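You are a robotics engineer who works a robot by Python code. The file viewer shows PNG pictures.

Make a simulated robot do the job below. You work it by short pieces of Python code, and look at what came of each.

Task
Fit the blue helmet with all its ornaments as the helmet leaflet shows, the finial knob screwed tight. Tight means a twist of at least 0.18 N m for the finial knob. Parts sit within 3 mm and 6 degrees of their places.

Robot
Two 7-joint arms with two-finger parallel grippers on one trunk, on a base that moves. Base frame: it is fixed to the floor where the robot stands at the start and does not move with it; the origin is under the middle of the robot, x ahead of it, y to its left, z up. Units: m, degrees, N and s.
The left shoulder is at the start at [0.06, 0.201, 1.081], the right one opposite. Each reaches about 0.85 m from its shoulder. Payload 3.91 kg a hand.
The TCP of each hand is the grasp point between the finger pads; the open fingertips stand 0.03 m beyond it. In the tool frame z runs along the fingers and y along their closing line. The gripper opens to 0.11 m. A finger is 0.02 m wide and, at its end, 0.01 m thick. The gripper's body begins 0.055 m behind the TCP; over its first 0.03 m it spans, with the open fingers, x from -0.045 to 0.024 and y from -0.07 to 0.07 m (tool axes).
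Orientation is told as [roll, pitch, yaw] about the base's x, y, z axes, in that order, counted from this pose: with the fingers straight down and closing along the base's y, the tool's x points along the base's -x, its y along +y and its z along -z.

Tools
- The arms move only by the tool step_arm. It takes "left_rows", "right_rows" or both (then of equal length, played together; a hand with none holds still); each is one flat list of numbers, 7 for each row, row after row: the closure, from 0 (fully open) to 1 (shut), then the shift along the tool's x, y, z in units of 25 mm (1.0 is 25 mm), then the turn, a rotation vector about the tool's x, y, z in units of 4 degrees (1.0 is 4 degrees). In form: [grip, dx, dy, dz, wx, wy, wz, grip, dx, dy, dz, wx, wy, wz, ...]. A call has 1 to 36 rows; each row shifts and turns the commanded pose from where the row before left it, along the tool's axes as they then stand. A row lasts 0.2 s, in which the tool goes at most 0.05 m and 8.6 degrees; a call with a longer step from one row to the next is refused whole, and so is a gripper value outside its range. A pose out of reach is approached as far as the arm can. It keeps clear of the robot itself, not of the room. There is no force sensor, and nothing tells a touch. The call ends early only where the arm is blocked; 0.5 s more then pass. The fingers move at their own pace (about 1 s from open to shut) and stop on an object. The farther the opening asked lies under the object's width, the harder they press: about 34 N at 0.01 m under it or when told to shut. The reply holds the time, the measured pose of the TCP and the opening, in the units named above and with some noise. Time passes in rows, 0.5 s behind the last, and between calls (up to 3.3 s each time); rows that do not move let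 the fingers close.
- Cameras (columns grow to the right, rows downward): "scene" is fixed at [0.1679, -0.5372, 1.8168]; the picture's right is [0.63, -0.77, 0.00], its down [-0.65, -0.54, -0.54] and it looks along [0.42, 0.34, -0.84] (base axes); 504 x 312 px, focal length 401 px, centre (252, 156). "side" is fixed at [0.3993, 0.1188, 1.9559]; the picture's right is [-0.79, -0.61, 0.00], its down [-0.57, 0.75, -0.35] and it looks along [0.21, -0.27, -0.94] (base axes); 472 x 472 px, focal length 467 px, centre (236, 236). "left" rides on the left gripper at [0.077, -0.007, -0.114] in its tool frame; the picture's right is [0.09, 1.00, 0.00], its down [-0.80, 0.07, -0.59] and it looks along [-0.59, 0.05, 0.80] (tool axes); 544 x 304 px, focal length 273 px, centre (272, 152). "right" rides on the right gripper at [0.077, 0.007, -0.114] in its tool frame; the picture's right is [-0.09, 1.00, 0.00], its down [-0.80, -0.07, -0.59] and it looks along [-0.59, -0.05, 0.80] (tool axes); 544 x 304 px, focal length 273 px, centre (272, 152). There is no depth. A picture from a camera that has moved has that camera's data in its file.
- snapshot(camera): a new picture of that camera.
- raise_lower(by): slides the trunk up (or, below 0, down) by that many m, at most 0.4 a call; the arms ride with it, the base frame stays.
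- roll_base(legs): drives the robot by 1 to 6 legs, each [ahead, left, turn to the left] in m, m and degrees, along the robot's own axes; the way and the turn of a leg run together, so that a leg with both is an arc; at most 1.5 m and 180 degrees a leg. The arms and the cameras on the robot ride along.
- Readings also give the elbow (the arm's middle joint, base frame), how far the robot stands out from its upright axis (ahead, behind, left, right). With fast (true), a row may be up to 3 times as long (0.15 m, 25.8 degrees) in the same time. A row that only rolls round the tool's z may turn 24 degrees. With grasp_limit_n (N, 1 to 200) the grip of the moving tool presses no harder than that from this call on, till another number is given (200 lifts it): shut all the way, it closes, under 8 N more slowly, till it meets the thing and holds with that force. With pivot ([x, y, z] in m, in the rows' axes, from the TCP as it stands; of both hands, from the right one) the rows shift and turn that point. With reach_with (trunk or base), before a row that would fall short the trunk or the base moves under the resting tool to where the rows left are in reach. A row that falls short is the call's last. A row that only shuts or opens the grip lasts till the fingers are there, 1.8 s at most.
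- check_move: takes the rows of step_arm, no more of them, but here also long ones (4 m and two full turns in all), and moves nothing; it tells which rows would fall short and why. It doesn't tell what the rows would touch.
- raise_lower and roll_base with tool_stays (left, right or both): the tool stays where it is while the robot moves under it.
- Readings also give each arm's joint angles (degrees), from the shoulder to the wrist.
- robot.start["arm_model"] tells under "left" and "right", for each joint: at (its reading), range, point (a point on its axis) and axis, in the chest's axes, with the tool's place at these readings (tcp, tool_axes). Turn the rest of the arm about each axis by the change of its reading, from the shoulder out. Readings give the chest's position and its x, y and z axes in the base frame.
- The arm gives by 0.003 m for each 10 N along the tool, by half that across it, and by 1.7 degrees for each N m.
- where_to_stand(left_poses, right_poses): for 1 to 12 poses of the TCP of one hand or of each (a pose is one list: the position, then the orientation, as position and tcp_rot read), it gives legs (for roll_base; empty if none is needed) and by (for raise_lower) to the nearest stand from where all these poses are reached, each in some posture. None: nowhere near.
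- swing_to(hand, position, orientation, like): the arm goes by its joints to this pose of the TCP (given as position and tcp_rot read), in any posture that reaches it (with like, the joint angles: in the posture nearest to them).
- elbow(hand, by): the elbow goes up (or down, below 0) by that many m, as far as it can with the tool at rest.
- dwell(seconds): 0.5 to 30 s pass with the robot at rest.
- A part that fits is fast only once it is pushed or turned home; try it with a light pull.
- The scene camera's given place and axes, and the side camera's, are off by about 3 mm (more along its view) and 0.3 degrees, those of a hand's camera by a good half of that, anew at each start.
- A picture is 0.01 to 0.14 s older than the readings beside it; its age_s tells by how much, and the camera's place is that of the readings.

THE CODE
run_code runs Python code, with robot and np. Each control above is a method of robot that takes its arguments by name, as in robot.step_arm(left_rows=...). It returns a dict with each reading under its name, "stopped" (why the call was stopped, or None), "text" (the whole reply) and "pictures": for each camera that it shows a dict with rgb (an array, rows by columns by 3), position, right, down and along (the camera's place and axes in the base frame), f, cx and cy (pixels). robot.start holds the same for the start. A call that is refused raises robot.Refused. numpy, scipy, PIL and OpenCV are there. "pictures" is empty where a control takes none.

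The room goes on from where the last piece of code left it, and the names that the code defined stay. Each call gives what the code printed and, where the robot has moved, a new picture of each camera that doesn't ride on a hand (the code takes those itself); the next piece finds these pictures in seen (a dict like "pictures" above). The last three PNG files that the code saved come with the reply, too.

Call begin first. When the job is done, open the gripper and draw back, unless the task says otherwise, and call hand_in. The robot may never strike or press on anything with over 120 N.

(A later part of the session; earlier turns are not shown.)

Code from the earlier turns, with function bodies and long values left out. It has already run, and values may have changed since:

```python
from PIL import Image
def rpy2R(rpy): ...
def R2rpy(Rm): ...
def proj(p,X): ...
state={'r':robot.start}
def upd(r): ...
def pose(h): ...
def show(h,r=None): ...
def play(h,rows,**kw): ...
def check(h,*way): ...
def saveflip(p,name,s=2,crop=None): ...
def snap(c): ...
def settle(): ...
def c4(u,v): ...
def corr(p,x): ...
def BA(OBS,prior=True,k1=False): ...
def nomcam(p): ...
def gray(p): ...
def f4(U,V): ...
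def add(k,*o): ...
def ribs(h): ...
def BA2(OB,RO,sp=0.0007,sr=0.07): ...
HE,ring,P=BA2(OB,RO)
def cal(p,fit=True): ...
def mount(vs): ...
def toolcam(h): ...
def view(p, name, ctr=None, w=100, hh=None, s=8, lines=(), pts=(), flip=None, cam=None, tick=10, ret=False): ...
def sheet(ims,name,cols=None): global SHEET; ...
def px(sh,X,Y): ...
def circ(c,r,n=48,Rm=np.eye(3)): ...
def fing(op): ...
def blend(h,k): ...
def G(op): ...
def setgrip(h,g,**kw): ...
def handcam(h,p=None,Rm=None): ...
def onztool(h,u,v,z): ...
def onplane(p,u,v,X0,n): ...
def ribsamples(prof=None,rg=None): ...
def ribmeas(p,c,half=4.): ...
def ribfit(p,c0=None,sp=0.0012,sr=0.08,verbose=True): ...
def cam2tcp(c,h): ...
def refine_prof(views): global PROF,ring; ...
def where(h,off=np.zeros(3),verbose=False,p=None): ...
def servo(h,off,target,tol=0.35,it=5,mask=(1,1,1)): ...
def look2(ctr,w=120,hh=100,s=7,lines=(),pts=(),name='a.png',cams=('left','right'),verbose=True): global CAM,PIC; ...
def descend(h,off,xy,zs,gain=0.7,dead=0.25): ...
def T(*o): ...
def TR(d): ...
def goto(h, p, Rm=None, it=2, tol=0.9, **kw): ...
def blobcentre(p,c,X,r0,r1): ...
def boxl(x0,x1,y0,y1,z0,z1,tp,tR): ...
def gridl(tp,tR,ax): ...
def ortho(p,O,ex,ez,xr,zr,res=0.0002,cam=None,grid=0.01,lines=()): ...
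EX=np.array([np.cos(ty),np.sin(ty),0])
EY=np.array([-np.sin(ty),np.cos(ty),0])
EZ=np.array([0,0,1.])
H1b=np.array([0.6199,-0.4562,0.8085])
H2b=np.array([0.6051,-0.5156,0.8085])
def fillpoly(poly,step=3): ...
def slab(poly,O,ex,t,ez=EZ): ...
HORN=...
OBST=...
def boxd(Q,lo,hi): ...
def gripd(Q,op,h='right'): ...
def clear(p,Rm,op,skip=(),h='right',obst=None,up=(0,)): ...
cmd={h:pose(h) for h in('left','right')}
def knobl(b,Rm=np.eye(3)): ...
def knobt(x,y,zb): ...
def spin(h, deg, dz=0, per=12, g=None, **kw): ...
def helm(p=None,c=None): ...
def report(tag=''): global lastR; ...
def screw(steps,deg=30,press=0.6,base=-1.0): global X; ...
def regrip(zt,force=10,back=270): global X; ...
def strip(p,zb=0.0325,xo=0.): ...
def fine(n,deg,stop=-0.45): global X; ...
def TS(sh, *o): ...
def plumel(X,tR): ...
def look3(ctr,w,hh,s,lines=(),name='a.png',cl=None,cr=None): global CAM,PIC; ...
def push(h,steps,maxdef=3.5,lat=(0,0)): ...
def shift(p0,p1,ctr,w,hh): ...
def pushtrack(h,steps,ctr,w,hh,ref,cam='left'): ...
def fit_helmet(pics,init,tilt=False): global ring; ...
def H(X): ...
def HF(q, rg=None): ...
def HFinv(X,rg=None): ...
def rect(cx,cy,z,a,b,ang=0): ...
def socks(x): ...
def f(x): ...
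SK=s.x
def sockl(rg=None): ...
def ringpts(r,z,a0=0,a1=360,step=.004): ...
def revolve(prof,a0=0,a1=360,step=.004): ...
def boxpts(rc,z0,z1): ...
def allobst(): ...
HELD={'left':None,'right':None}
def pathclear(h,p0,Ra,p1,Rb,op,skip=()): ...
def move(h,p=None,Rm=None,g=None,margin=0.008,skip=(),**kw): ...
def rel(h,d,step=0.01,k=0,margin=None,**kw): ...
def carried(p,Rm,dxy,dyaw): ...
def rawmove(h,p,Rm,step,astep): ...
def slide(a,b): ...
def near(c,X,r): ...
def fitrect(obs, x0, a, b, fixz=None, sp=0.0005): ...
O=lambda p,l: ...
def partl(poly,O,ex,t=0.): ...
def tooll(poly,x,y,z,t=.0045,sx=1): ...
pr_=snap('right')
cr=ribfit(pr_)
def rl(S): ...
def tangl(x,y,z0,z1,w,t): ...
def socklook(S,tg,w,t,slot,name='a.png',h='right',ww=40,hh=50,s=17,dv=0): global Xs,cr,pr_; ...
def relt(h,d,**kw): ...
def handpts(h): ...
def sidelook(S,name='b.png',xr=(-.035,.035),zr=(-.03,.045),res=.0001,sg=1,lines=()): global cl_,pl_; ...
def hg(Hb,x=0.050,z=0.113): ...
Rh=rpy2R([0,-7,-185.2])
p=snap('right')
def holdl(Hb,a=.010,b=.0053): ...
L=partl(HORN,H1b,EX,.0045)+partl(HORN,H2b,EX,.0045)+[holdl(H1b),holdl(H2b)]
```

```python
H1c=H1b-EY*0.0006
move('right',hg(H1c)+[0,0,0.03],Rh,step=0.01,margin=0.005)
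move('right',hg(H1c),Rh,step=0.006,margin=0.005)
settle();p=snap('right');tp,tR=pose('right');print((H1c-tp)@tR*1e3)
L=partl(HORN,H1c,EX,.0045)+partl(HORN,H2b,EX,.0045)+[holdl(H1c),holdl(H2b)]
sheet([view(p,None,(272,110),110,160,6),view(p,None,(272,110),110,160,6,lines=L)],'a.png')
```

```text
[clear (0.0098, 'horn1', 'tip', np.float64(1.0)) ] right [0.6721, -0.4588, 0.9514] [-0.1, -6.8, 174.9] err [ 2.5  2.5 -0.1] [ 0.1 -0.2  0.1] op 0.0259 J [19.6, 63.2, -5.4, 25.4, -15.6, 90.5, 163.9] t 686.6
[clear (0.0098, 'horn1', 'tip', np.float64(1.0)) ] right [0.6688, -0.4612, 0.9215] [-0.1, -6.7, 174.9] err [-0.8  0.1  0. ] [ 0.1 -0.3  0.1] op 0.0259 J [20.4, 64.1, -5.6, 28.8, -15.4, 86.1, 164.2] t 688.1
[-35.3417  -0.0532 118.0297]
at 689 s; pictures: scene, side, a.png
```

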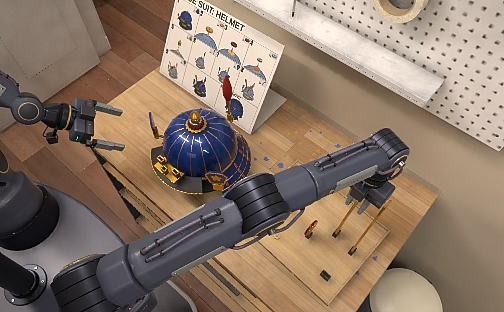

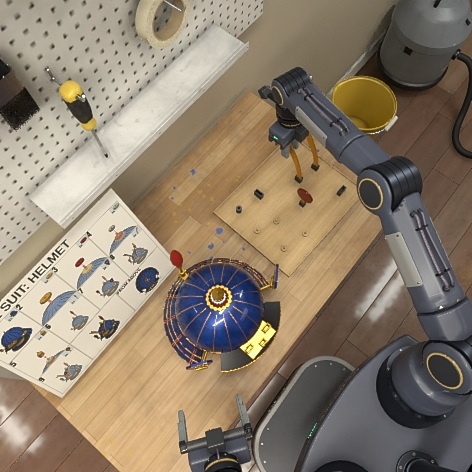

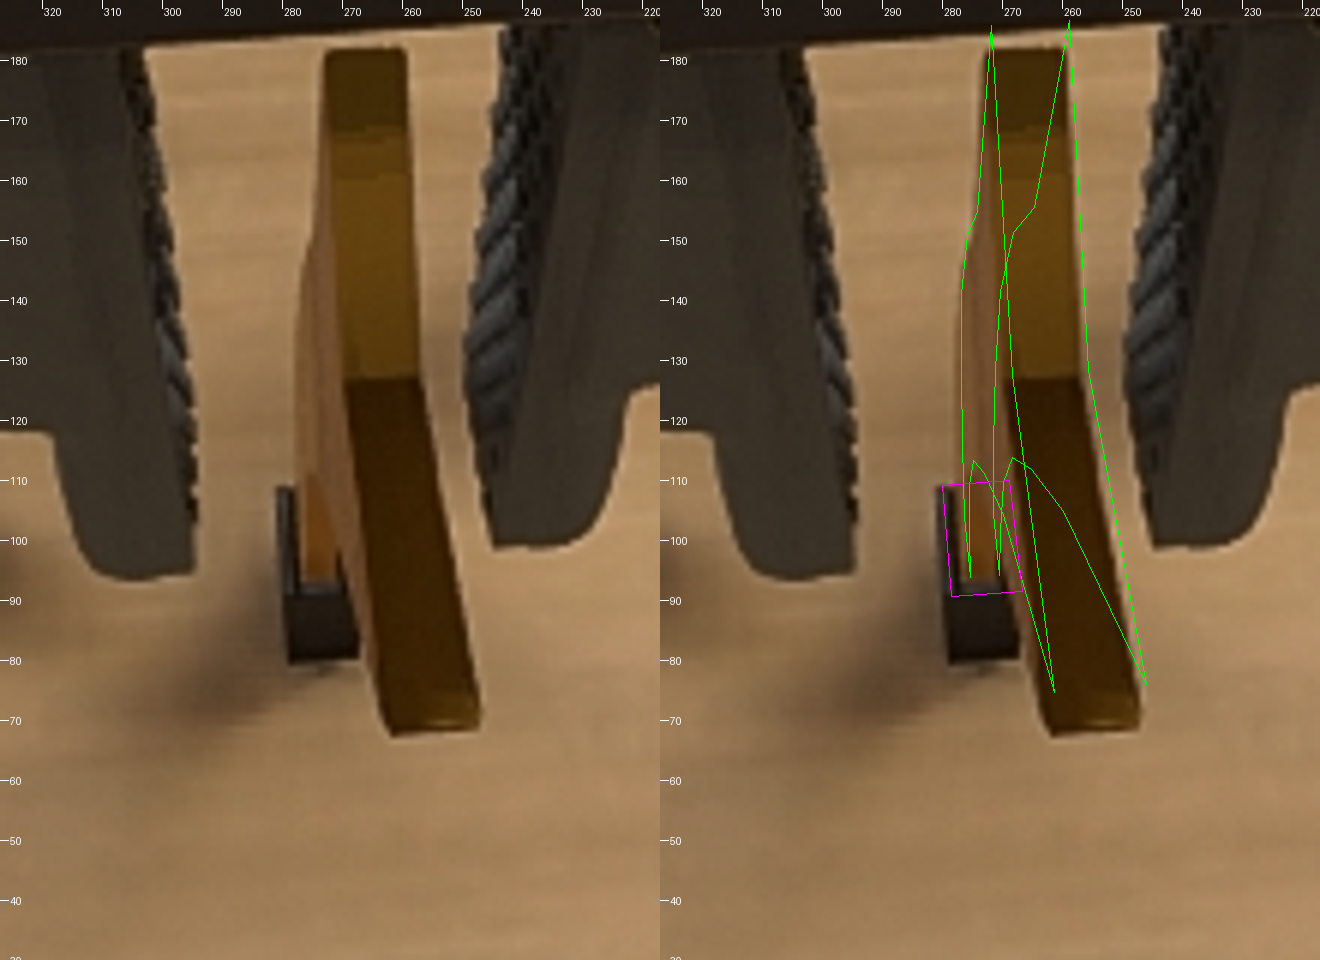

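```python
relt('right',[0,0.6,0],quiet=True)
setgrip('right',G(0.009));setgrip('right',1.0)
settle();p0=snap('right');tp,tR=pose('right');Ot=(H1c-tp)@tR;Rg=tR.copy();print(Ot*1e3)
hornpts=OBST.pop('horn1')
for d in (3,6,9,14):
    rel('right',[0,0,d],step=0.004)
settle();p1=snap('right')
sheet([view(p0,None,(272,100),70,90,10),view(p1,None,(272,100),70,90,10)],'a.png')
```

```text
right opening 0.0082 [0.6711, -0.4616, 0.9212] [0.2, -7.2, 174.9] None
right opening 0.0047 [0.6708, -0.4616, 0.9214] [-0.2, -6.9, 175.0] None
[-37.2569   0.0691 118.132 ]
right [0.6694, -0.4622, 0.9251] [-0.2, -6.8, 175.0] err [ 0.1 -0.3  0.6] [ 0.2 -0.1  0.1] op 0.0047 J [20.5, 64.2, -5.6, 27.9, -15.3, 87.0, 163.9] t 691.3
right [0.6688, -0.4605, 0.9319] [-0.3, -6.8, 175.0] err [-0.5  1.4  1.4] [ 0.3 -0.1  0.1] op 0.0047 J [20.3, 63.8, -5.6, 27.5, -15.2, 87.7, 163.9] t 691.9
right [0.67, -0.4628, 0.9409] [-0.3, -6.9, 175.0] err [ 0.7 -0.9  1.4] [ 0.3 -0.   0.1] op 0.0047 J [20.1, 63.8, -5.7, 26.0, -15.2, 89.3, 163.6] t 693.1
right [0.6695, -0.4613, 0.9535] [-0.1, -6.9, 175.0] err [0.2 0.6 0. ] [ 0.1 -0.   0.2] op 0.0047 J [19.6, 62.9, -5.9, 25.5, -15.2, 90.7, 163.5] t 694.2
at 695 s; pictures: scene, side, a.png
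```

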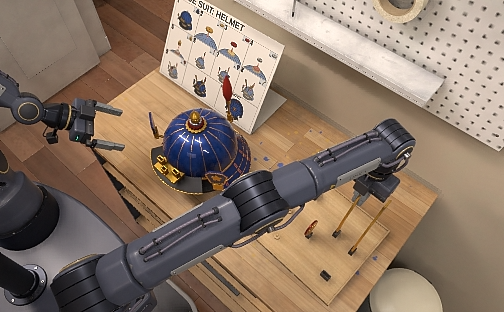

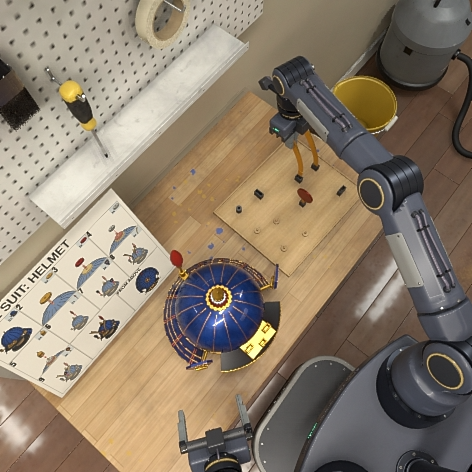

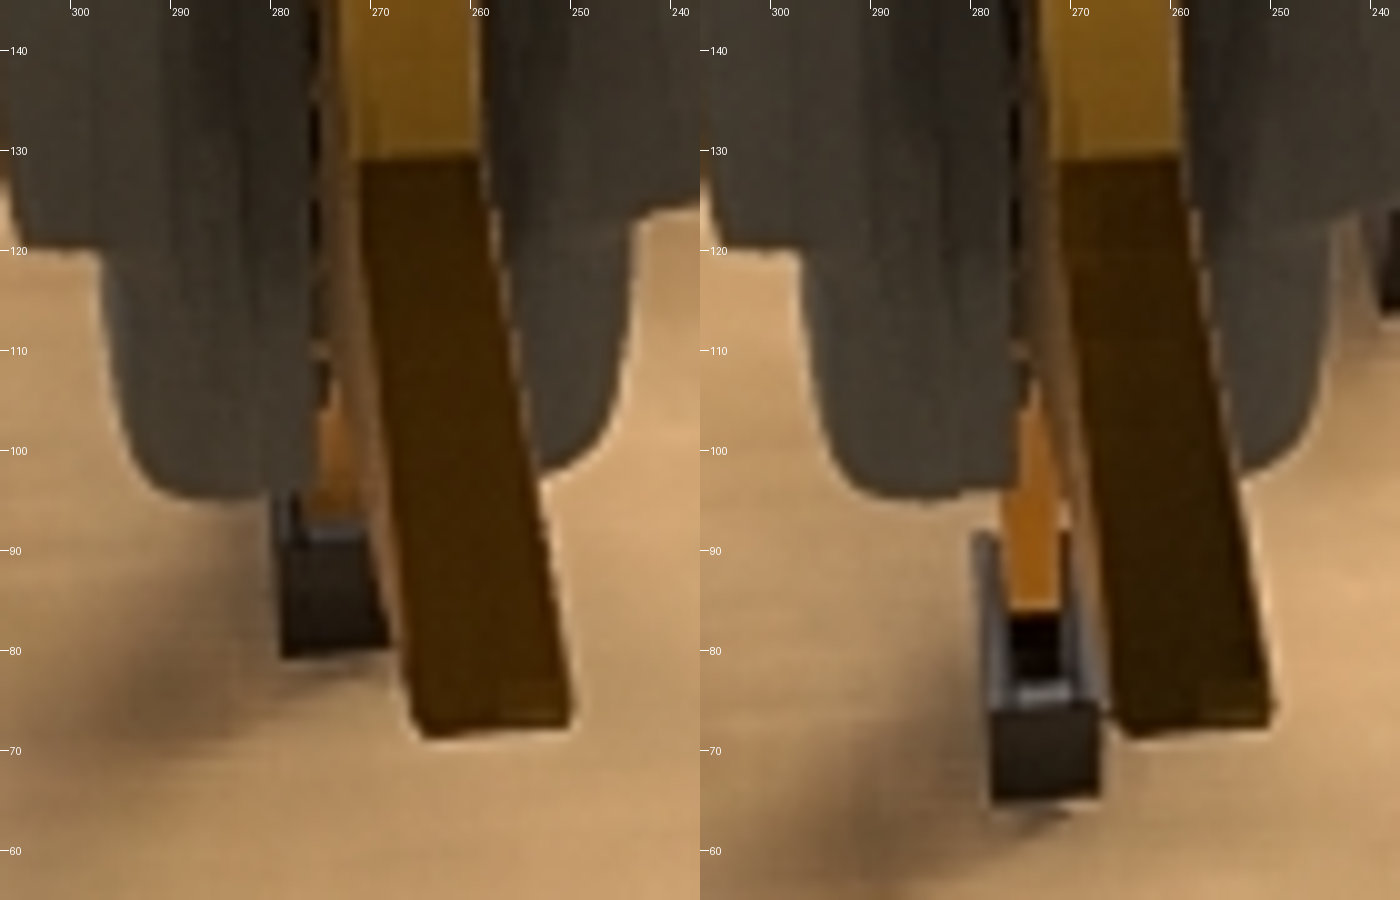

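```python
def heldhorn(Ot,Rg):
    Q=np.r_[slab(HORN,np.zeros(3),EX,.005),slab([(-5,0),(-5,-21),(8,-21),(8,0)],np.zeros(3),EX,.005)]
    return Ot+Q@Rg
HELD['right']=heldhorn(Ot,Rg)
move('right',[0.66,-0.455,1.00],Rh,step=0.012,margin=0.005)
move('right',[0.62,-0.42,1.06],Rh,step=0.015)
move('right',[0.56,-0.36,1.12],[0,-7,-150],step=0.02)
S=socks(SK);print({k:v[:4].mean(0) for k,v in S.items()});print(ring,np.degrees(ring[4]-np.pi/16))
OBST.pop('lefthand')
for P,o in (([0.36,0.03,0.97],[0,-52,-25]),([0.35,0.0,0.97],[0,-52,-15]),([0.345,-0.01,0.97],[0,-52,-4])):
    check('left',([0.39,0.17,0.96],[0,-52,-38]),([0.34,0.10,0.97],[0,-52,-30]),(P,o))
    print(clear(P,o,0.11,h='left',obst=allobst()))
```

```text
[clear (0.0133, 'holders', 'held', np.float64(0.0)) ] right [0.6621, -0.4547, 1.0005] [0.3, -7.3, 174.9] err [2.1 0.3 0.5] [-0.3  0.3  0.1] op 0.0047 J [17.5, 58.4, -6.6, 26.7, -15.3, 94.7, 163.9] t 695.9
[clear (0.0372, 'shelf', 'cam', np.float64(0.0)) ] right [0.6203, -0.4186, 1.0601] [0.0, -6.9, 174.9] err [0.3 1.4 0.1] [-0.  -0.1  0.1] op 0.0047 J [13.1, 42.9, -4.9, 47.1, -17.2, 91.2, 169.3] t 697.7
[clear (0.0578, 'crest', 'held', np.float64(0.0)) ] right [0.5591, -0.3596, 1.1221] [-0.1, -7.0, -150.0] err [-0.9  0.4  2.1] [ 0.1  0.  -0. ] op 0.0047 J [6.4, 26.7, 0.0, 67.2, -24.0, 89.9, 145.3] t 699.3
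{'hl': array([-0.1115,  0.0288,  0.9207]), 'hr': array([-0.1115, -0.0288,  0.9207]), 'c': array([-0.1259,  0.    ,  0.9204]), 'sl': array([-0.0557,  0.1254,  0.9019]), 'sr': array([-0.0557, -0.1254,  0.9019])}
[ 0.5591 -0.0289  0.9809  0.0343  0.1351] -3.5096636669990167
left hand would fall short: row 2, 3, 4, 5 (row 2: joint 4 at its end (1 is at the shoulder); short by 0.043 m and 4.0 degrees; the last pose is in reach with the trunk moved by -0.1 m; with reach_with the robot looks for a place from which the rows are in reach)
(0.0723, 's_hl', 'tip', 0)
left hand would fall short: row 2, 3, 4, 5 (row 2: joint 4 at its end (1 is at the shoulder); short by 0.043 m and 4.0 degrees; another posture of the arm reaches the last pose; with reach_with the robot looks for a place from which the rows are in reach)
(0.0707, 's_hl', 'tip', 0)
left hand would fall short: row 2, 3, 4, 5 (row 2: joint 4 at its end (1 is at the shoulder); short by 0.043 m and 4.0 degrees; another posture of the arm reaches the last pose; with reach_with the robot looks for a place from which the rows are in reach)
(0.0785, 's_c', 'tip', 0)
at 699 s; pictures: scene, side
```

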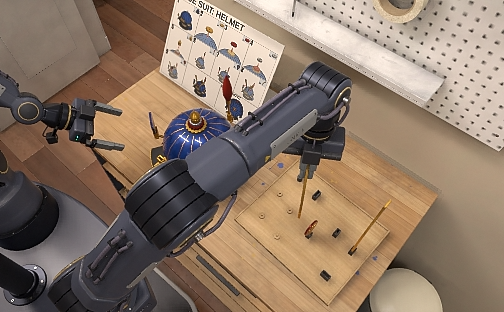

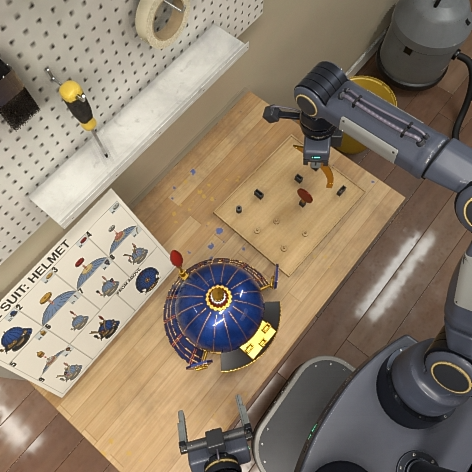

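```python
way=[([0.40,0.17,0.98],[0,-30,-38]),([0.36,0.09,0.98],[0,-25,-25]),([0.355,0.0,0.965],[0,-35,-10]),([0.365,-0.012,0.945],[0,-46,-6])]
check('left',*way)
p0,Ra=cmd['left']
for P,o in way:
    print(pathclear('left',p0,Ra,np.array(P),rpy2R(o),0.11));p0,Ra=np.array(P),rpy2R(o)
```

```text
every row is in reach
(0.0756, 'visor', 'tip', np.float64(0.0))
(0.0954, 's_hl', 'tip', np.float64(0.83))
(0.0671, 's_c', 'tip', np.float64(0.79))
(0.0522, 's_hl', 'tip', np.float64(1.0))
at 699 s; pictures: scene, side
```

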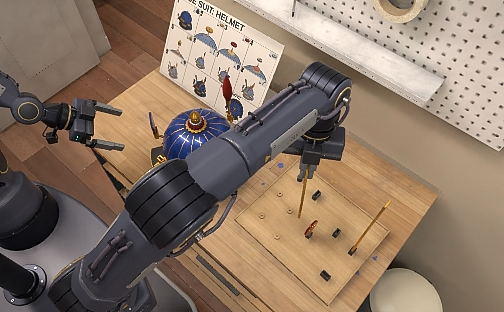

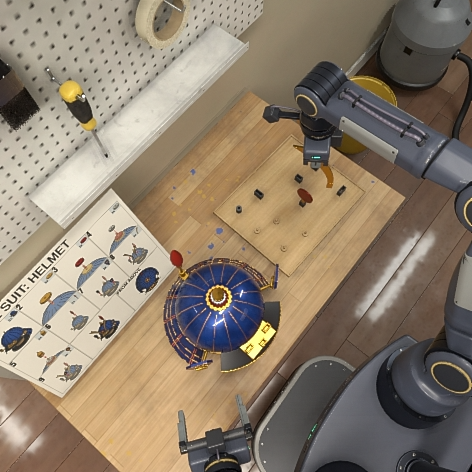

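```python
for P,o in way: move('left',P,o,step=0.02)
settle();show('left');OBST['lefthand']=handpts('left')
pl=snap('left');cl=ribfit(pl)
Image.fromarray(np.asarray(pl['rgb']).astype('uint8')).rotate(180).resize((1088,608),Image.BICUBIC).save('b.png')
L=[HF(v) for v in S.values()]
view(pl,'a.png',HF([-0.115,0,0.92]),150,80,9,lines=L,cam=cl);
```

```text
[clear (0.0756, 'visor', 'tip', np.float64(0.0)) ] left [0.4014, 0.1686, 0.9813] [-0.1, -29.7, -37.8] err [ 1.4 -1.4  1.3] [0.1 0.3 0.2] op 0.1099 J [53.3, 4.3, 54.2, 141.4, -17.9, 13.6, -25.2] t 700.4
[clear (0.0953, 's_hl', 'tip', np.float64(0.83)) ] left [0.3591, 0.0881, 0.9816] [0.2, -25.0, -25.0] err [-0.9 -1.9  1.6] [ 0.2 -0.1  0.1] op 0.1099 J [8.3, 10.9, 43.6, 145.1, -68.3, 29.4, 66.8] t 701.8
[clear (0.0671, 's_c', 'tip', np.float64(0.79)) ] left [0.3575, 0.0011, 0.9651] [0.4, -35.1, -10.3] err [2.5 1.1 0.1] [ 0.3 -0.2 -0.1] op 0.1099 J [-22.5, 36.2, 39.6, 140.3, -94.3, 57.1, 126.6] t 703.8
[clear (0.0522, 's_hl', 'tip', np.float64(1.0)) ] left [0.3649, -0.0127, 0.9459] [-0.1, -46.2, -5.9] err [-0.1 -0.7  0.9] [-0.1 -0.2  0. ] op 0.1099 J [-32.4, 48.7, 33.1, 140.8, -108.0, 71.8, 148.1] t 704.6
left [0.3648, -0.0122, 0.9462] [-0.1, -46.2, -5.9] open 0.1099 J [-32.3, 48.6, 33.1, 140.8, -107.9, 71.7, 147.9] elb [0.3345, 0.1501, 1.3361] stop None t 705.1
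left ribs 44 rms 0.16 shift mm [-0.2 -0.4  0.8] rot [-0.01 -0.    0.01]
at 705 s; pictures: scene, side, b.png, a.png
```

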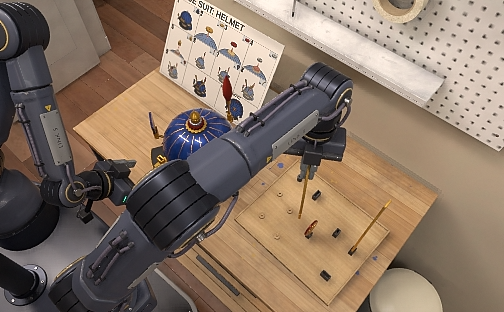

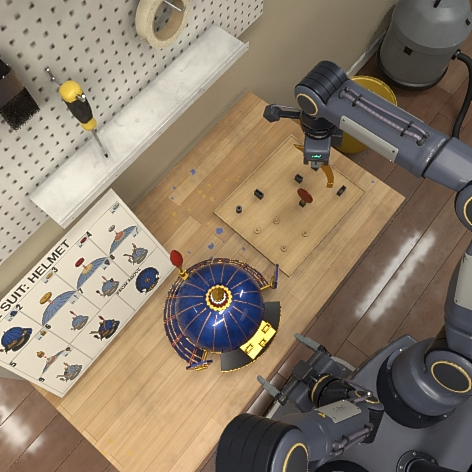

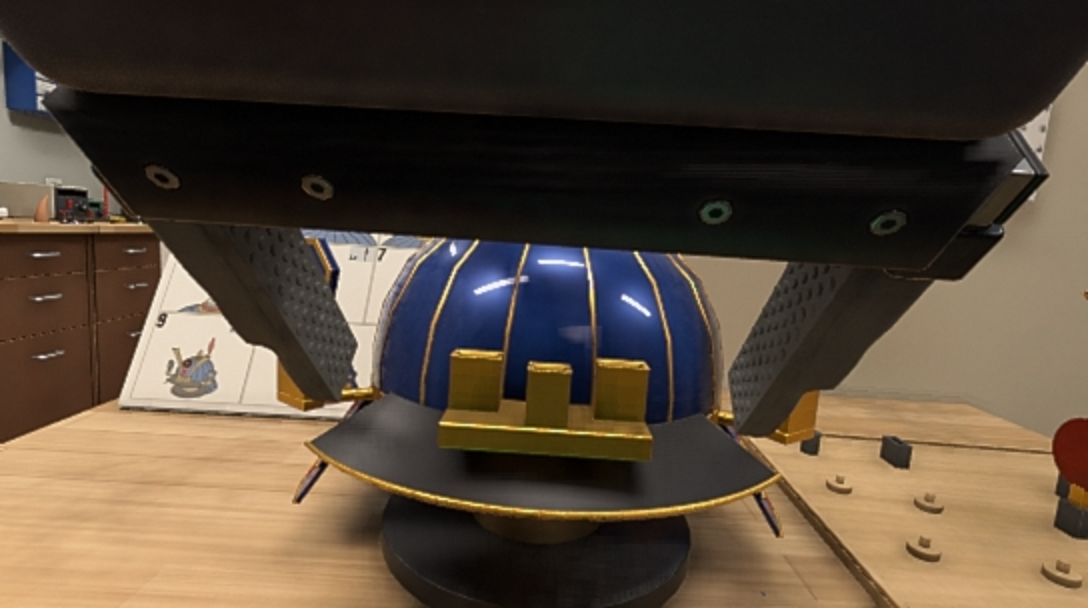

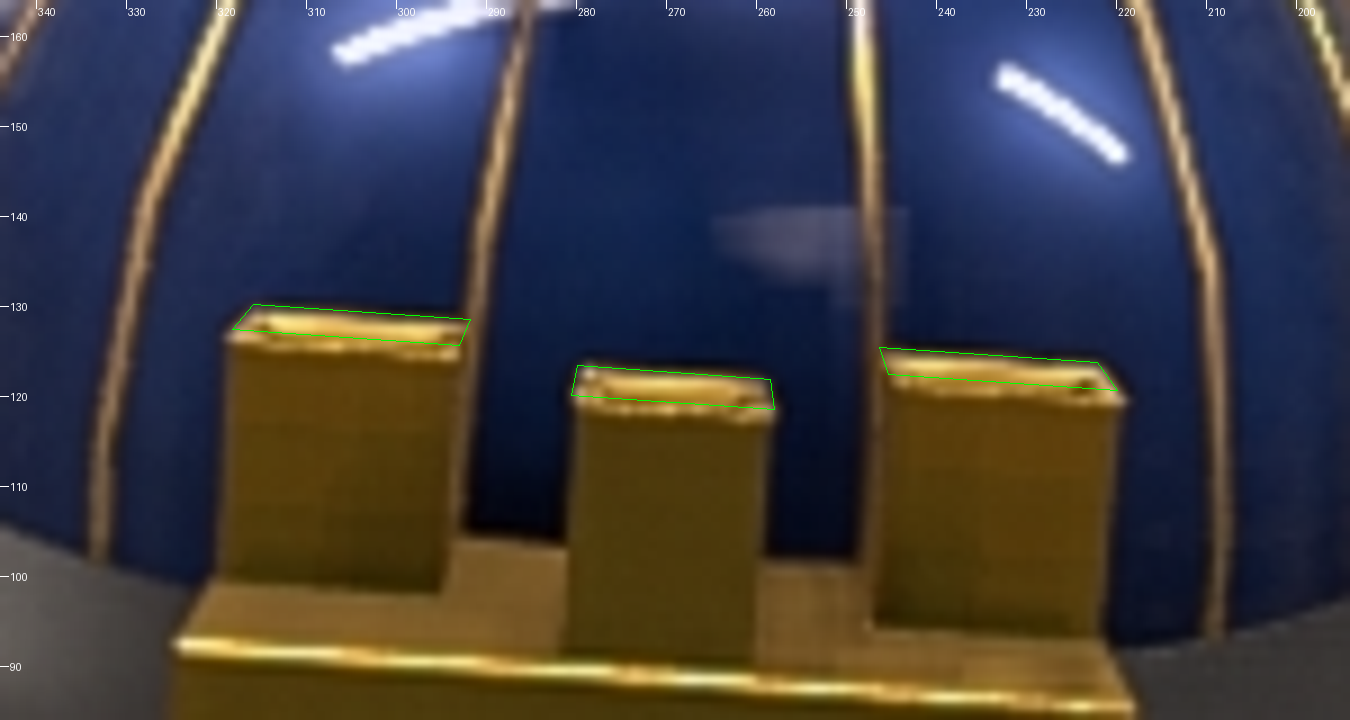

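```python
psi=ring[4]-np.pi/16
HL=np.r_[HF([-0.1115,0.0288,0.9203]),psi,0.0053,0.010];HR=np.r_[HF([-0.1115,-0.0288,0.9203]),psi,0.0053,0.010];CS=np.r_[HF([-0.1259,0,0.920]),psi,0.0053,0.0083]
print(HL,HR,CS)
th=Ot+(EX*0.001-EZ*0.020)@Rg;print(th)
RL_=rpy2R([0,-7,-90+np.degrees(psi)])
tgt=HL[:3]-RL_@th;print(tgt)
way=[([0.45,-0.22,1.14],[0,-7,-110]),([0.44,-0.05,1.14],RL_),(tgt+[0,0,.06],RL_),(tgt-[0,0,.02],RL_)]
check('right',*way)
p0,Ra=cmd['right']
for P,o in way[:3]:
    Rb=rpy2R(o) if np.shape(o)==(3,) else o
    print(pathclear('right',p0,Ra,np.array(P),Rb,0.005));p0,Ra=np.array(P),Rb
```

```text
[ 0.4495  0.0067  0.9203 -0.0613  0.0053  0.01  ] [ 0.446  -0.0508  0.9203 -0.0613  0.0053  0.01  ] [ 0.4334 -0.0212  0.92   -0.0613  0.0053  0.0083]
[-0.0339  0.0001  0.1379]
[0.4525 0.057  1.053 ]
every row is in reach
(0.1213, 'plateA', 'held', np.float64(1.0))
(0.0631, 'plateA', 'held', np.float64(0.74))
(0.038, 'dome', 'held', np.float64(1.0))
at 705 s; pictures: scene, side
```

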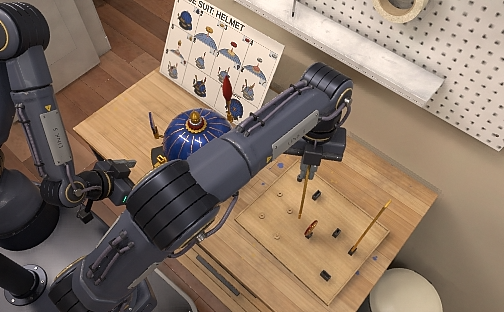

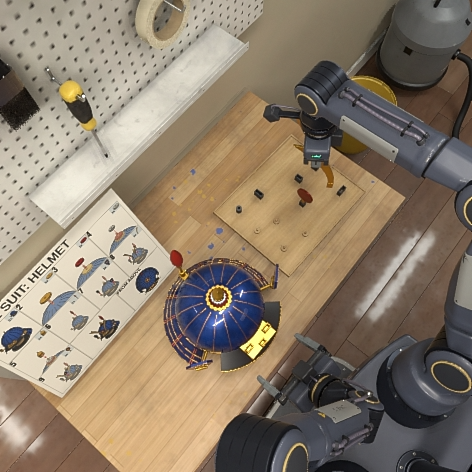

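```python
r=upd(robot.elbow(hand='left',by=0.03));print(r['text'][:600]);show('left')
```

```text
clock: 705.9
left_position: [0.3647, -0.0128, 0.9471]
left_tcp_rot: [-0.1, -46.2, -6.0]
left_opening: 0.1099
left_joint angles: [-42.9, 44.5, 21.5, 140.9, -106.9, 62.7, 150.9]
left_elbow: [0.295, 0.1326, 1.3626]
right_position: [0.5603, -0.3612, 1.1221]
right_tcp_rot: [-0.2, -7.1, -150.1]
right_opening: 0.0047
right_joint angles: [6.5, 26.7, -0.1, 67.1, -23.9, 90.0, 145.4]
right_elbow: [0.2711, -0.3213, 1.3574]
trunk travel left (down, up): [-0.525, 0.065]
robot x, y, heading: [0.0543, 0.0015, 0.0]
stands out: [0.61, 0.287, 0.298, 0.418]
chest position: [0.0622, -0.0012, 1.0806]
chest axes: [[
left [0.3647, -0.0128, 0.9471] [-0.1, -46.2, -6.0] open 0.1099 J [-42.9, 44.5, 21.5, 140.9, -106.9, 62.7, 150.9] elb [0.295, 0.1326, 1.3626] stop None t 705.9
at 706 s; pictures: scene, side
```

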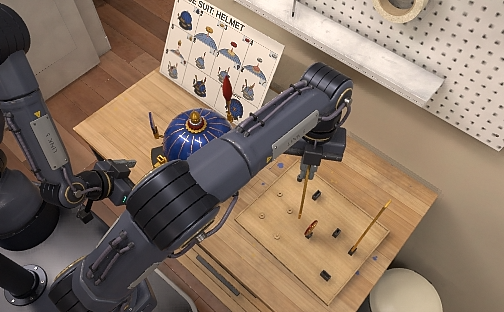

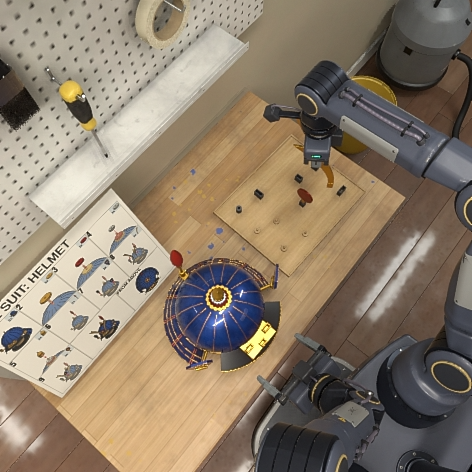

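```python
r=upd(robot.elbow(hand='left',by=0.02));show('left');OBST['lefthand']=handpts('left')
check('right',*way)
move('right',*way[0],step=0.025)
move('right',*way[1],step=0.02)
show('right')
```

```text
left [0.3653, -0.0119, 0.9469] [-0.1, -46.2, -5.9] open 0.1099 J [-55.7, 42.2, 7.7, 140.8, -106.4, 53.3, 154.2] elb [0.2486, 0.1122, 1.3791] stop None t 707.0
every row is in reach
[clear (0.1213, 'plateA', 'held', np.float64(1.0)) ] right [0.45, -0.2203, 1.1377] [-0.1, -6.9, -109.9] err [ 0.  -0.3 -2.3] [0.1 0.1 0.1] op 0.0047 J [-6.5, 8.9, 10.6, 98.2, -26.3, 84.4, 132.5] t 709.8
[clear (0.0629, 'plateA', 'held', np.float64(0.74)) ] right [0.4412, -0.0498, 1.141] [0.0, -7.1, -93.7] err [1.2 0.2 1. ] [-0.1  0.  -0.2] op 0.0047 J [-22.1, 23.2, 22.3, 92.1, -27.5, 87.3, 144.4] t 712.6
right [0.4412, -0.0498, 1.141] [0.0, -7.1, -93.7] open 0.0047 J [-22.1, 23.2, 22.3, 92.1, -27.5, 87.3, 144.4] elb [0.2427, -0.2605, 1.3911] stop None t 712.6
at 713 s; pictures: scene, side
```

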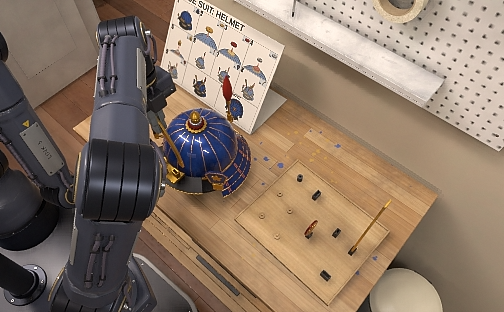

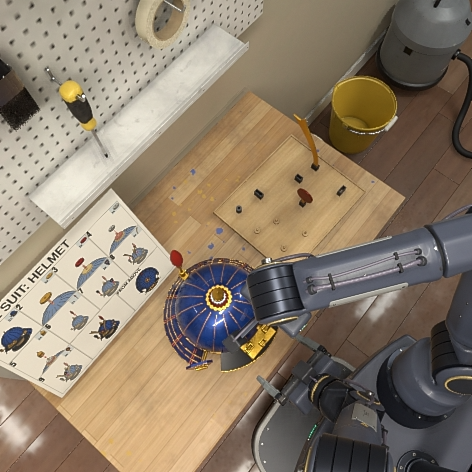

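```python
move('right',tgt+[0,0,.06],RL_,step=0.02)
move('right',tgt+[0,0,.012],RL_,step=0.01,margin=0.004)
settle()
def hornlook(S,th,name='a.png',ww=44,hh=50,s=15,w=.0125,t=.0045,slot=(.0145,.0056),tilt=None):
    global pr_,cr,Xs
    pr_=snap('right');cr=ribfit(pr_);tp,tR=cam2tcp(cr,'right');Xs=tp+tR@th
    a=S[3];n=np.array([np.cos(a),np.sin(a),0]);e=np.array([-np.sin(a),np.cos(a),0])
    print('tip-socket (back,left,up)',(np.array([n,e,EZ])@(Xs-S[:3])*1e3).round(2),'rpy',R2rpy(tR).round(2))
    L=[rect(S[0],S[1],S[2],S[4],S[5],S[3]),(rect(S[0],S[1],S[2],slot[1]/2,slot[0]/2,S[3]),(0,255,255)),(rect(Xs[0],Xs[1],Xs[2],t/2,w/2,S[3]),(255,0,255))]
    u=proj(cr,S[:3])
    return sheet([view(pr_,None,u,ww,hh,s,cam=cr),view(pr_,None,u,ww,hh,s,lines=L,cam=cr)],name)
sidelook(HL,sg=-1,xr=(-.03,.03),zr=(-.025,.05),res=.0001)
hornlook(HL,th)
```

```text
[clear (0.038, 'dome', 'held', np.float64(1.0)) ] right [0.4513, 0.0575, 1.1123] [0.1, -7.1, -93.8] err [-1.2  0.5 -0.7] [-0.1 -0.1 -0.3] op 0.0047 J [-31.8, 39.1, 23.1, 80.5, -30.0, 87.2, 154.8] t 714.4
[clear (0.011, 's_hl', 'held', np.float64(1.0)) ] right [0.4542, 0.0561, 1.0619] [0.0, -7.1, -93.8] err [ 1.7 -0.9 -3.1] [-0.1  0.  -0.3] op 0.0047 J [-30.8, 41.3, 21.3, 86.5, -31.3, 79.2, 156.3] t 715.7
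left ribs 41 rms 0.19 shift mm [-0.3 -1.5  0.2] rot [ 0.   -0.03  0.01]
right ribs 160 rms 0.1 shift mm [0.2 1.1 0.4] rot [ 0.19 -0.02 -0.15]
tip-socket (back,left,up) [ 0.7  -1.17  9.06] rpy [  0.07  -6.99 -93.69]
at 716 s; pictures: scene, side, b.png, a.png
```

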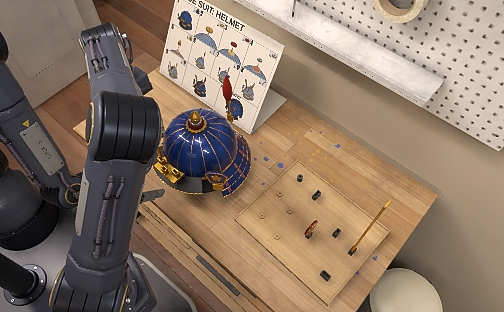

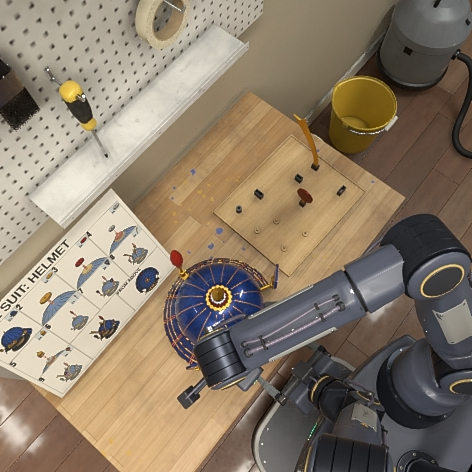

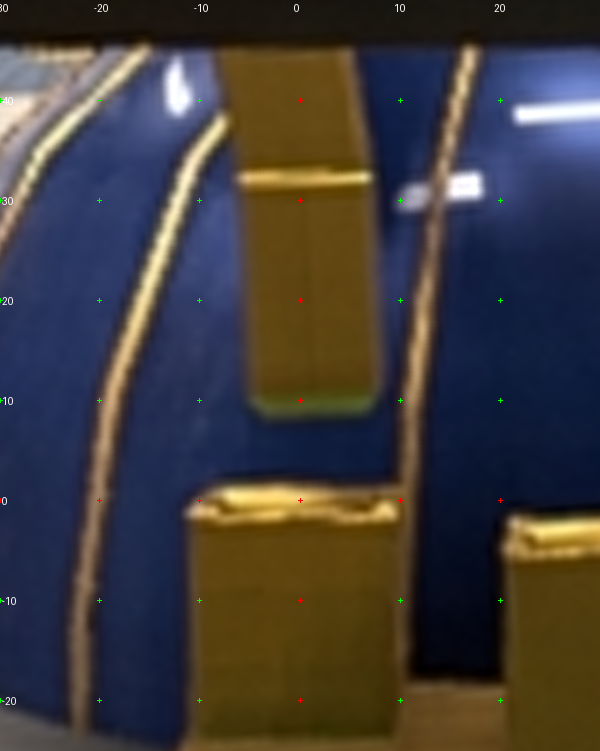

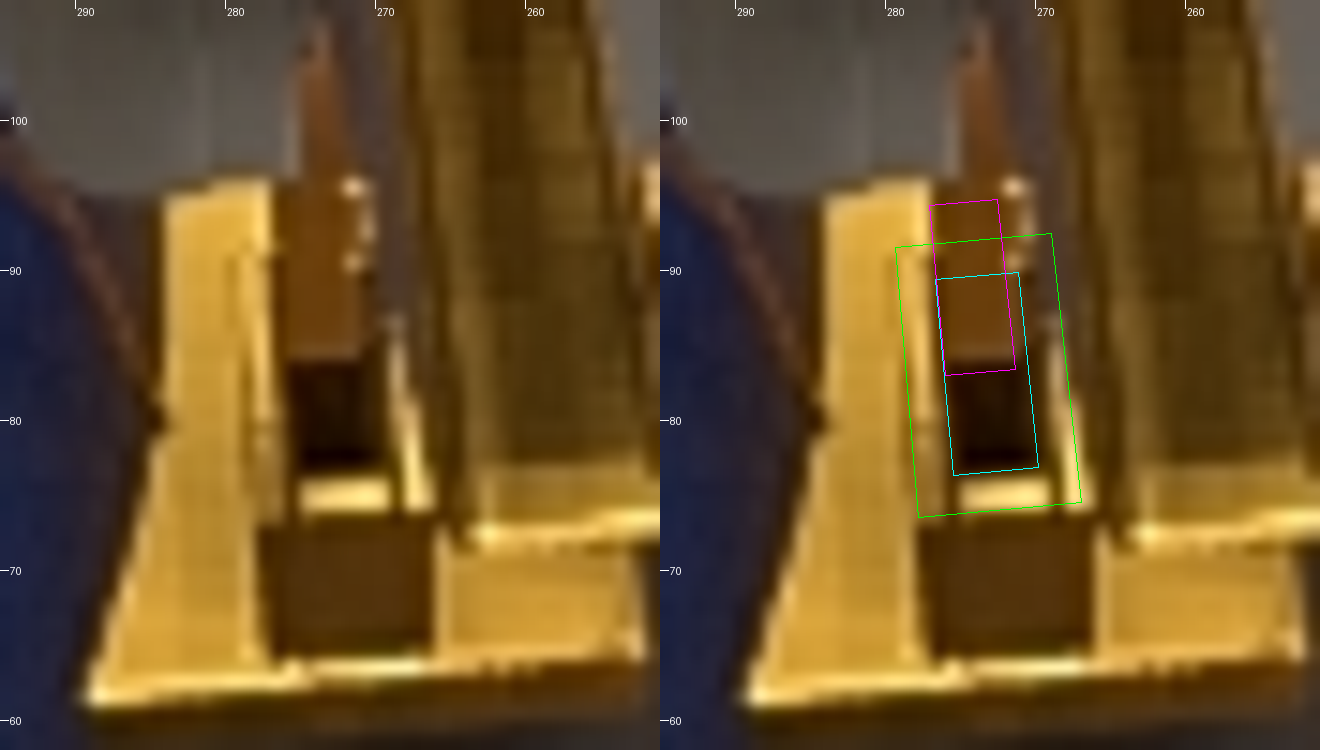

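```python
nH=np.array([np.cos(psi),np.sin(psi),0]);eH=np.array([-np.sin(psi),np.cos(psi),0])
def hmove(b,l,u,Rn=None,th_=None,step=0.004,quiet=False):
    p,Ra=cmd['right'];Rn=Ra if Rn is None else Rn;t_=th if th_ is None else th_
    return move('right',p+Ra@t_+(b*nH+l*eH+u*EZ)/1e3-Rn@t_,Rn,step=step,k=0,margin=None,quiet=quiet,astep=1.5)
th=th+np.array([-0.001,0,0]);HL[:3]+=-0.0004*nH
RL_=rpy2R([0,-4.3,-90+np.degrees(psi)+0.2])
hmove(-1.0,2.0,-4,RL_)
settle()
sidelook(HL,sg=-1,xr=(-.03,.03),zr=(-.025,.05),res=.0001)
hornlook(HL,th)
```

```text
right [0.4506, 0.0533, 1.0607] [0.1, -4.5, -93.4] err [-1.   0.9 -1.5] [-0.2 -0.1 -0.1] op 0.0047 J [-29.3, 39.6, 21.9, 88.6, -30.5, 76.4, 155.3] t 717.0
left ribs 40 rms 0.19 shift mm [-0.3 -1.4  0.3] rot [ 0.   -0.02  0.01]
right ribs 161 rms 0.09 shift mm [ 0.7  1.4 -0.2] rot [ 0.11 -0.04 -0.13]
tip-socket (back,left,up) [0.68 1.11 6.78] rpy [  0.16  -4.36 -93.29]
at 718 s; pictures: scene, side, b.png, a.png
```

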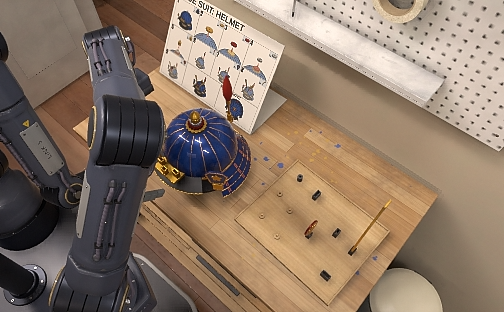

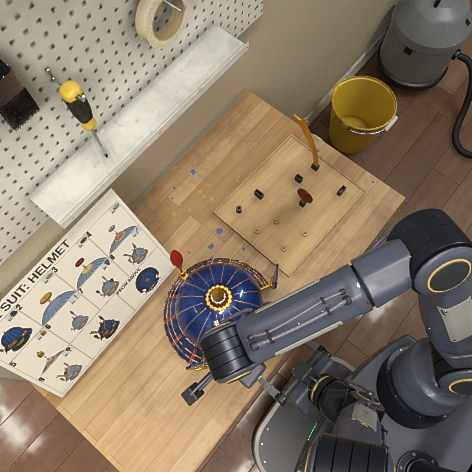

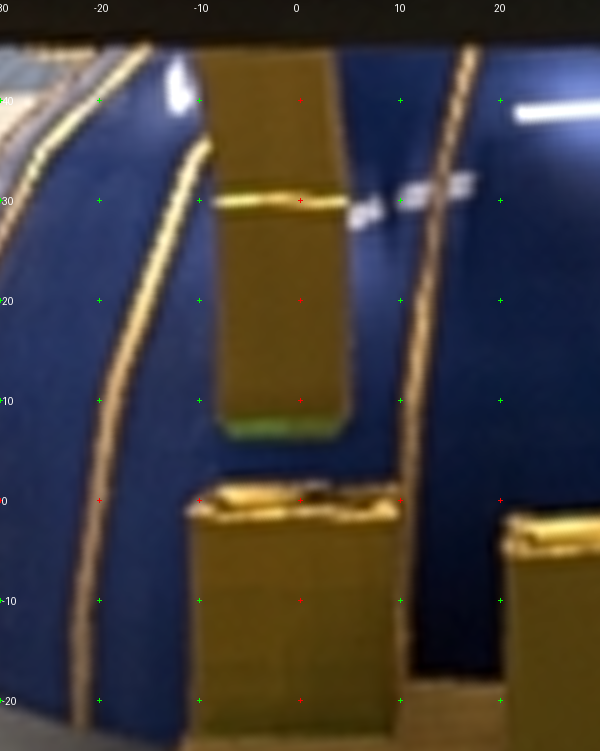

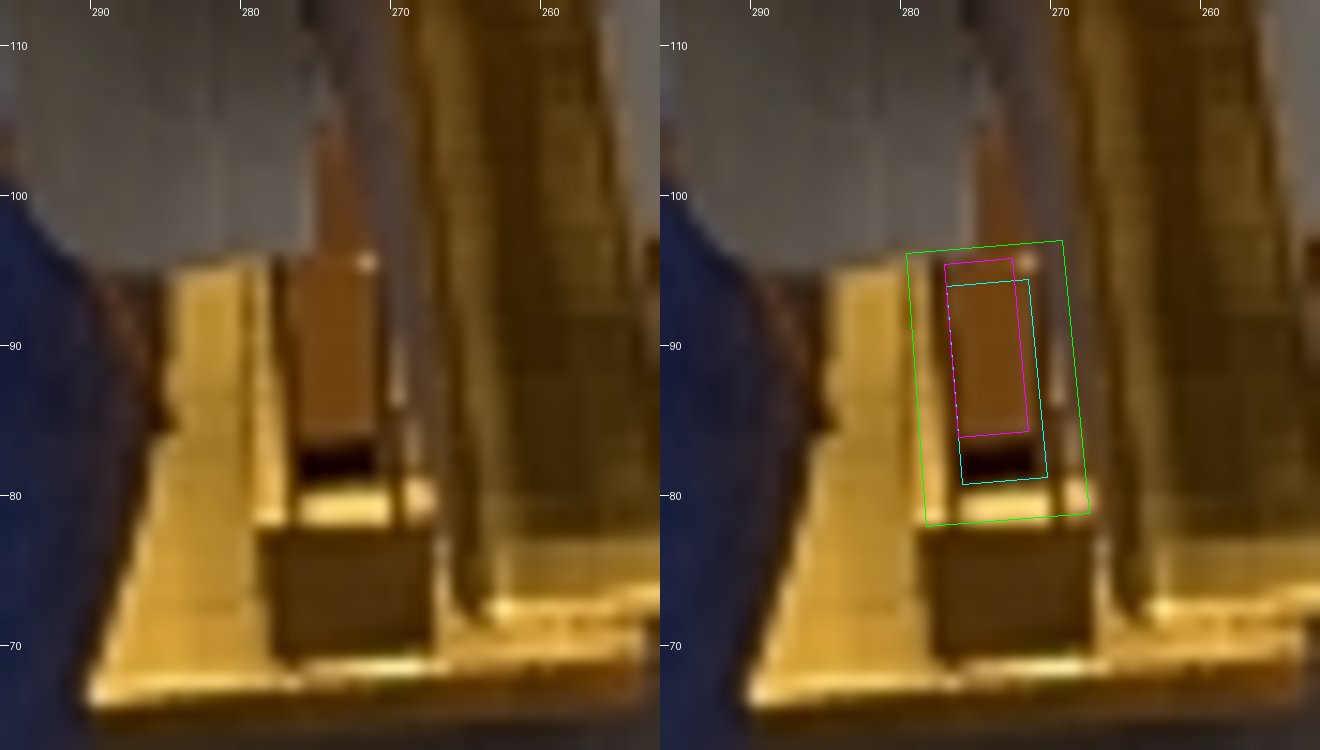

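```python
def hwhere(S):
    X,tR,c,p=where('right',th);d=np.array([nH,eH,EZ])@(X-S[:3])*1e3;print('   tip',d.round(2),'rpy',R2rpy(tR).round(2),'ez',round((pose('right')[0][2]-cmd['right'][0][2])*1e3,1),'op',state['r']['right_opening']);return d
def hdesc(S,zs,off=(0,0),gain=.6,dead=.3):
    d=hwhere(S)
    for z in zs:
        e=np.array(off)-d[:2];e=np.where(np.abs(e)>dead,e*gain,0)
        hmove(e[0],e[1],z-d[2],step=0.003,quiet=True);d=hwhere(S)
        if d[2]-z>2.2: print('held up');break
    return d
hdesc(HL,[3.5,1.5],off=(0.1,0.25))
sidelook(HL,sg=-1,xr=(-.03,.03),zr=(-.025,.05),res=.0001)
hornlook(HL,th)
```

```text
tip [0.68 1.1  6.79] rpy [  0.16  -4.35 -93.28] ez -1.3 op 0.0047
   tip [0.34 1.7  4.38] rpy [  0.08  -4.35 -93.32] ez 0.4 op 0.0047
   tip [1.39 0.64 1.04] rpy [  0.15  -4.37 -93.29] ez 1.1 op 0.0047
left ribs 40 rms 0.19 shift mm [-0.3 -1.4  0.3] rot [ 0.   -0.02  0.01]
right ribs 157 rms 0.1 shift mm [-0.1  1.6 -0.6] rot [ 0.18 -0.04 -0.06]
tip-socket (back,left,up) [1.4  0.63 1.02] rpy [  0.15  -4.37 -93.29]
at 719 s; pictures: scene, side, b.png, a.png
```

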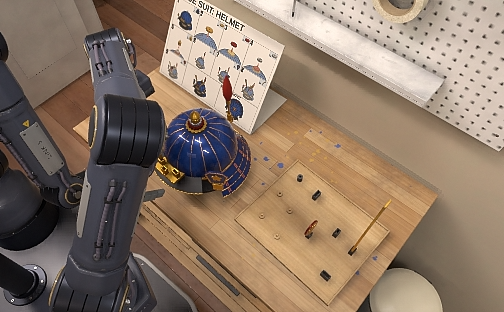

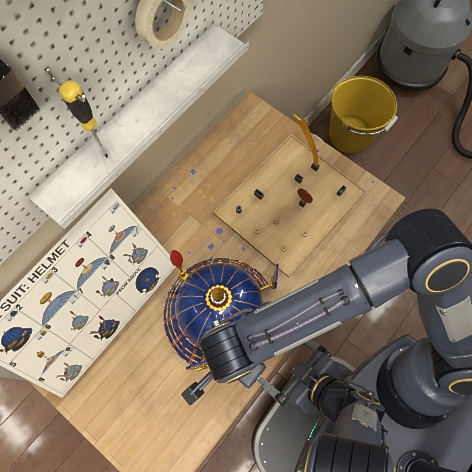

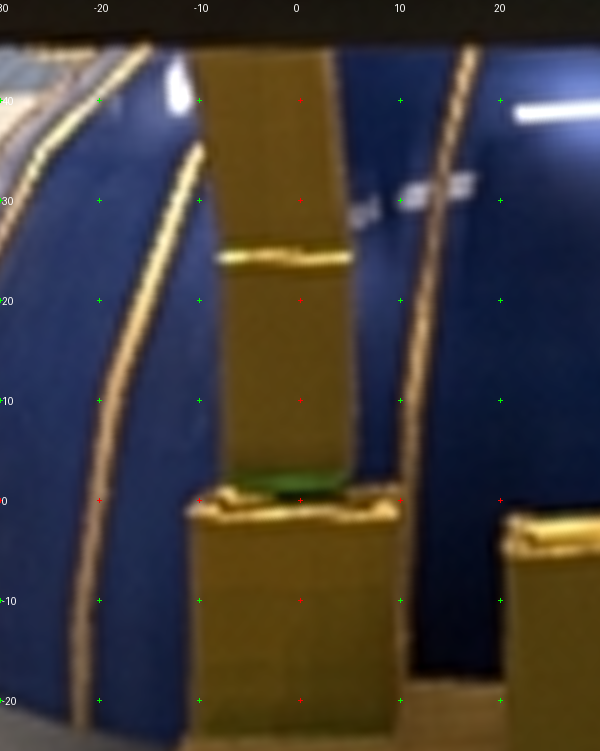

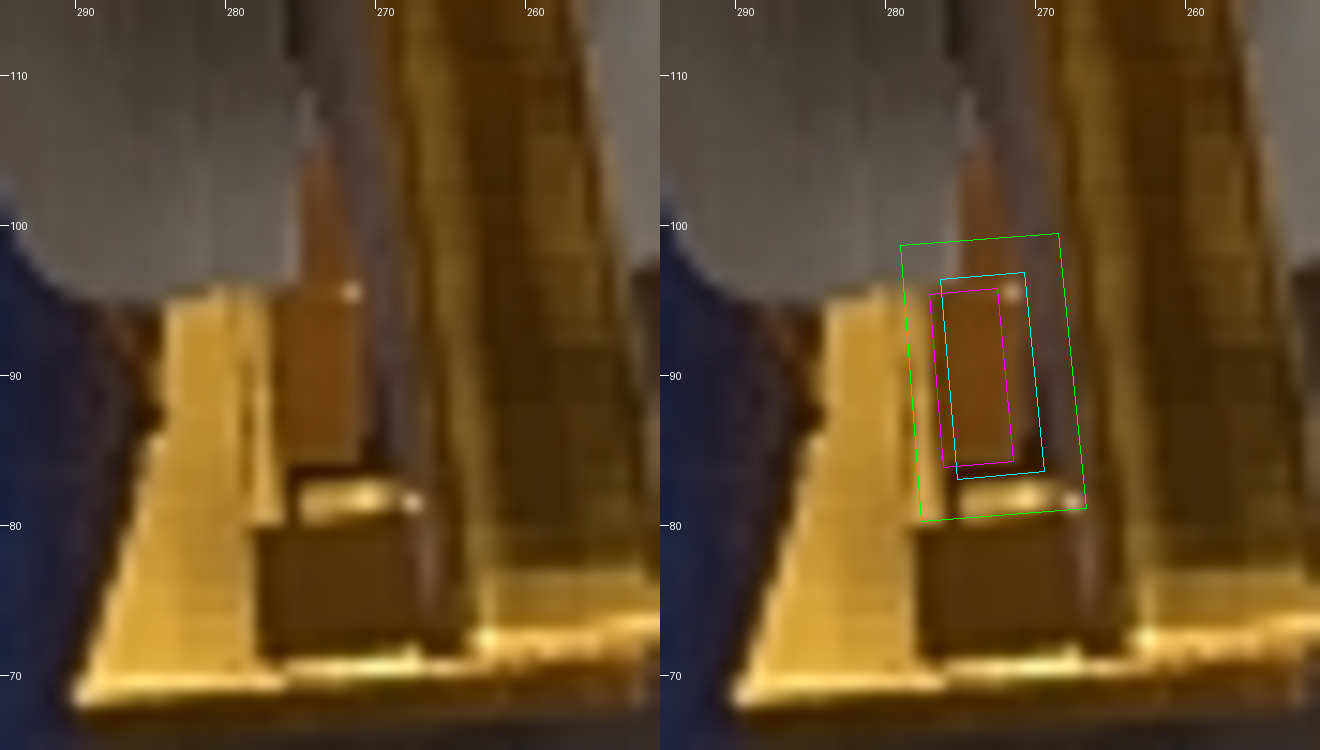

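```python
hdesc(HL,[-1,-4,-8,-12,-16],off=(0.1,0.25))
sidelook(HL,sg=-1,xr=(-.03,.03),zr=(-.025,.05),res=.0001);
```

```text
tip [1.4  0.63 1.02] rpy [  0.15  -4.37 -93.29] ez 1.1 op 0.0047
   tip [ 0.57  0.92 -1.14] rpy [  0.13  -4.41 -93.3 ] ez 0.4 op 0.0047
   tip [-0.22 -0.2  -3.99] rpy [  0.11  -4.39 -93.33] ez 0.9 op 0.0047
   tip [-0.21 -0.21 -8.59] rpy [ -0.08  -3.97 -93.25] ez 0.5 op 0.0047
   tip [ -0.27  -0.12 -10.41] rpy [  0.02  -4.02 -93.2 ] ez 1.4 op 0.0047
   tip [ -0.31  -0.11 -16.52] rpy [  0.03  -4.12 -93.19] ez 0.1 op 0.0047
left ribs 38 rms 0.19 shift mm [-0.3 -1.5  0.3] rot [ 0.   -0.02  0.01]
at 723 s; pictures: scene, side, b.png
```

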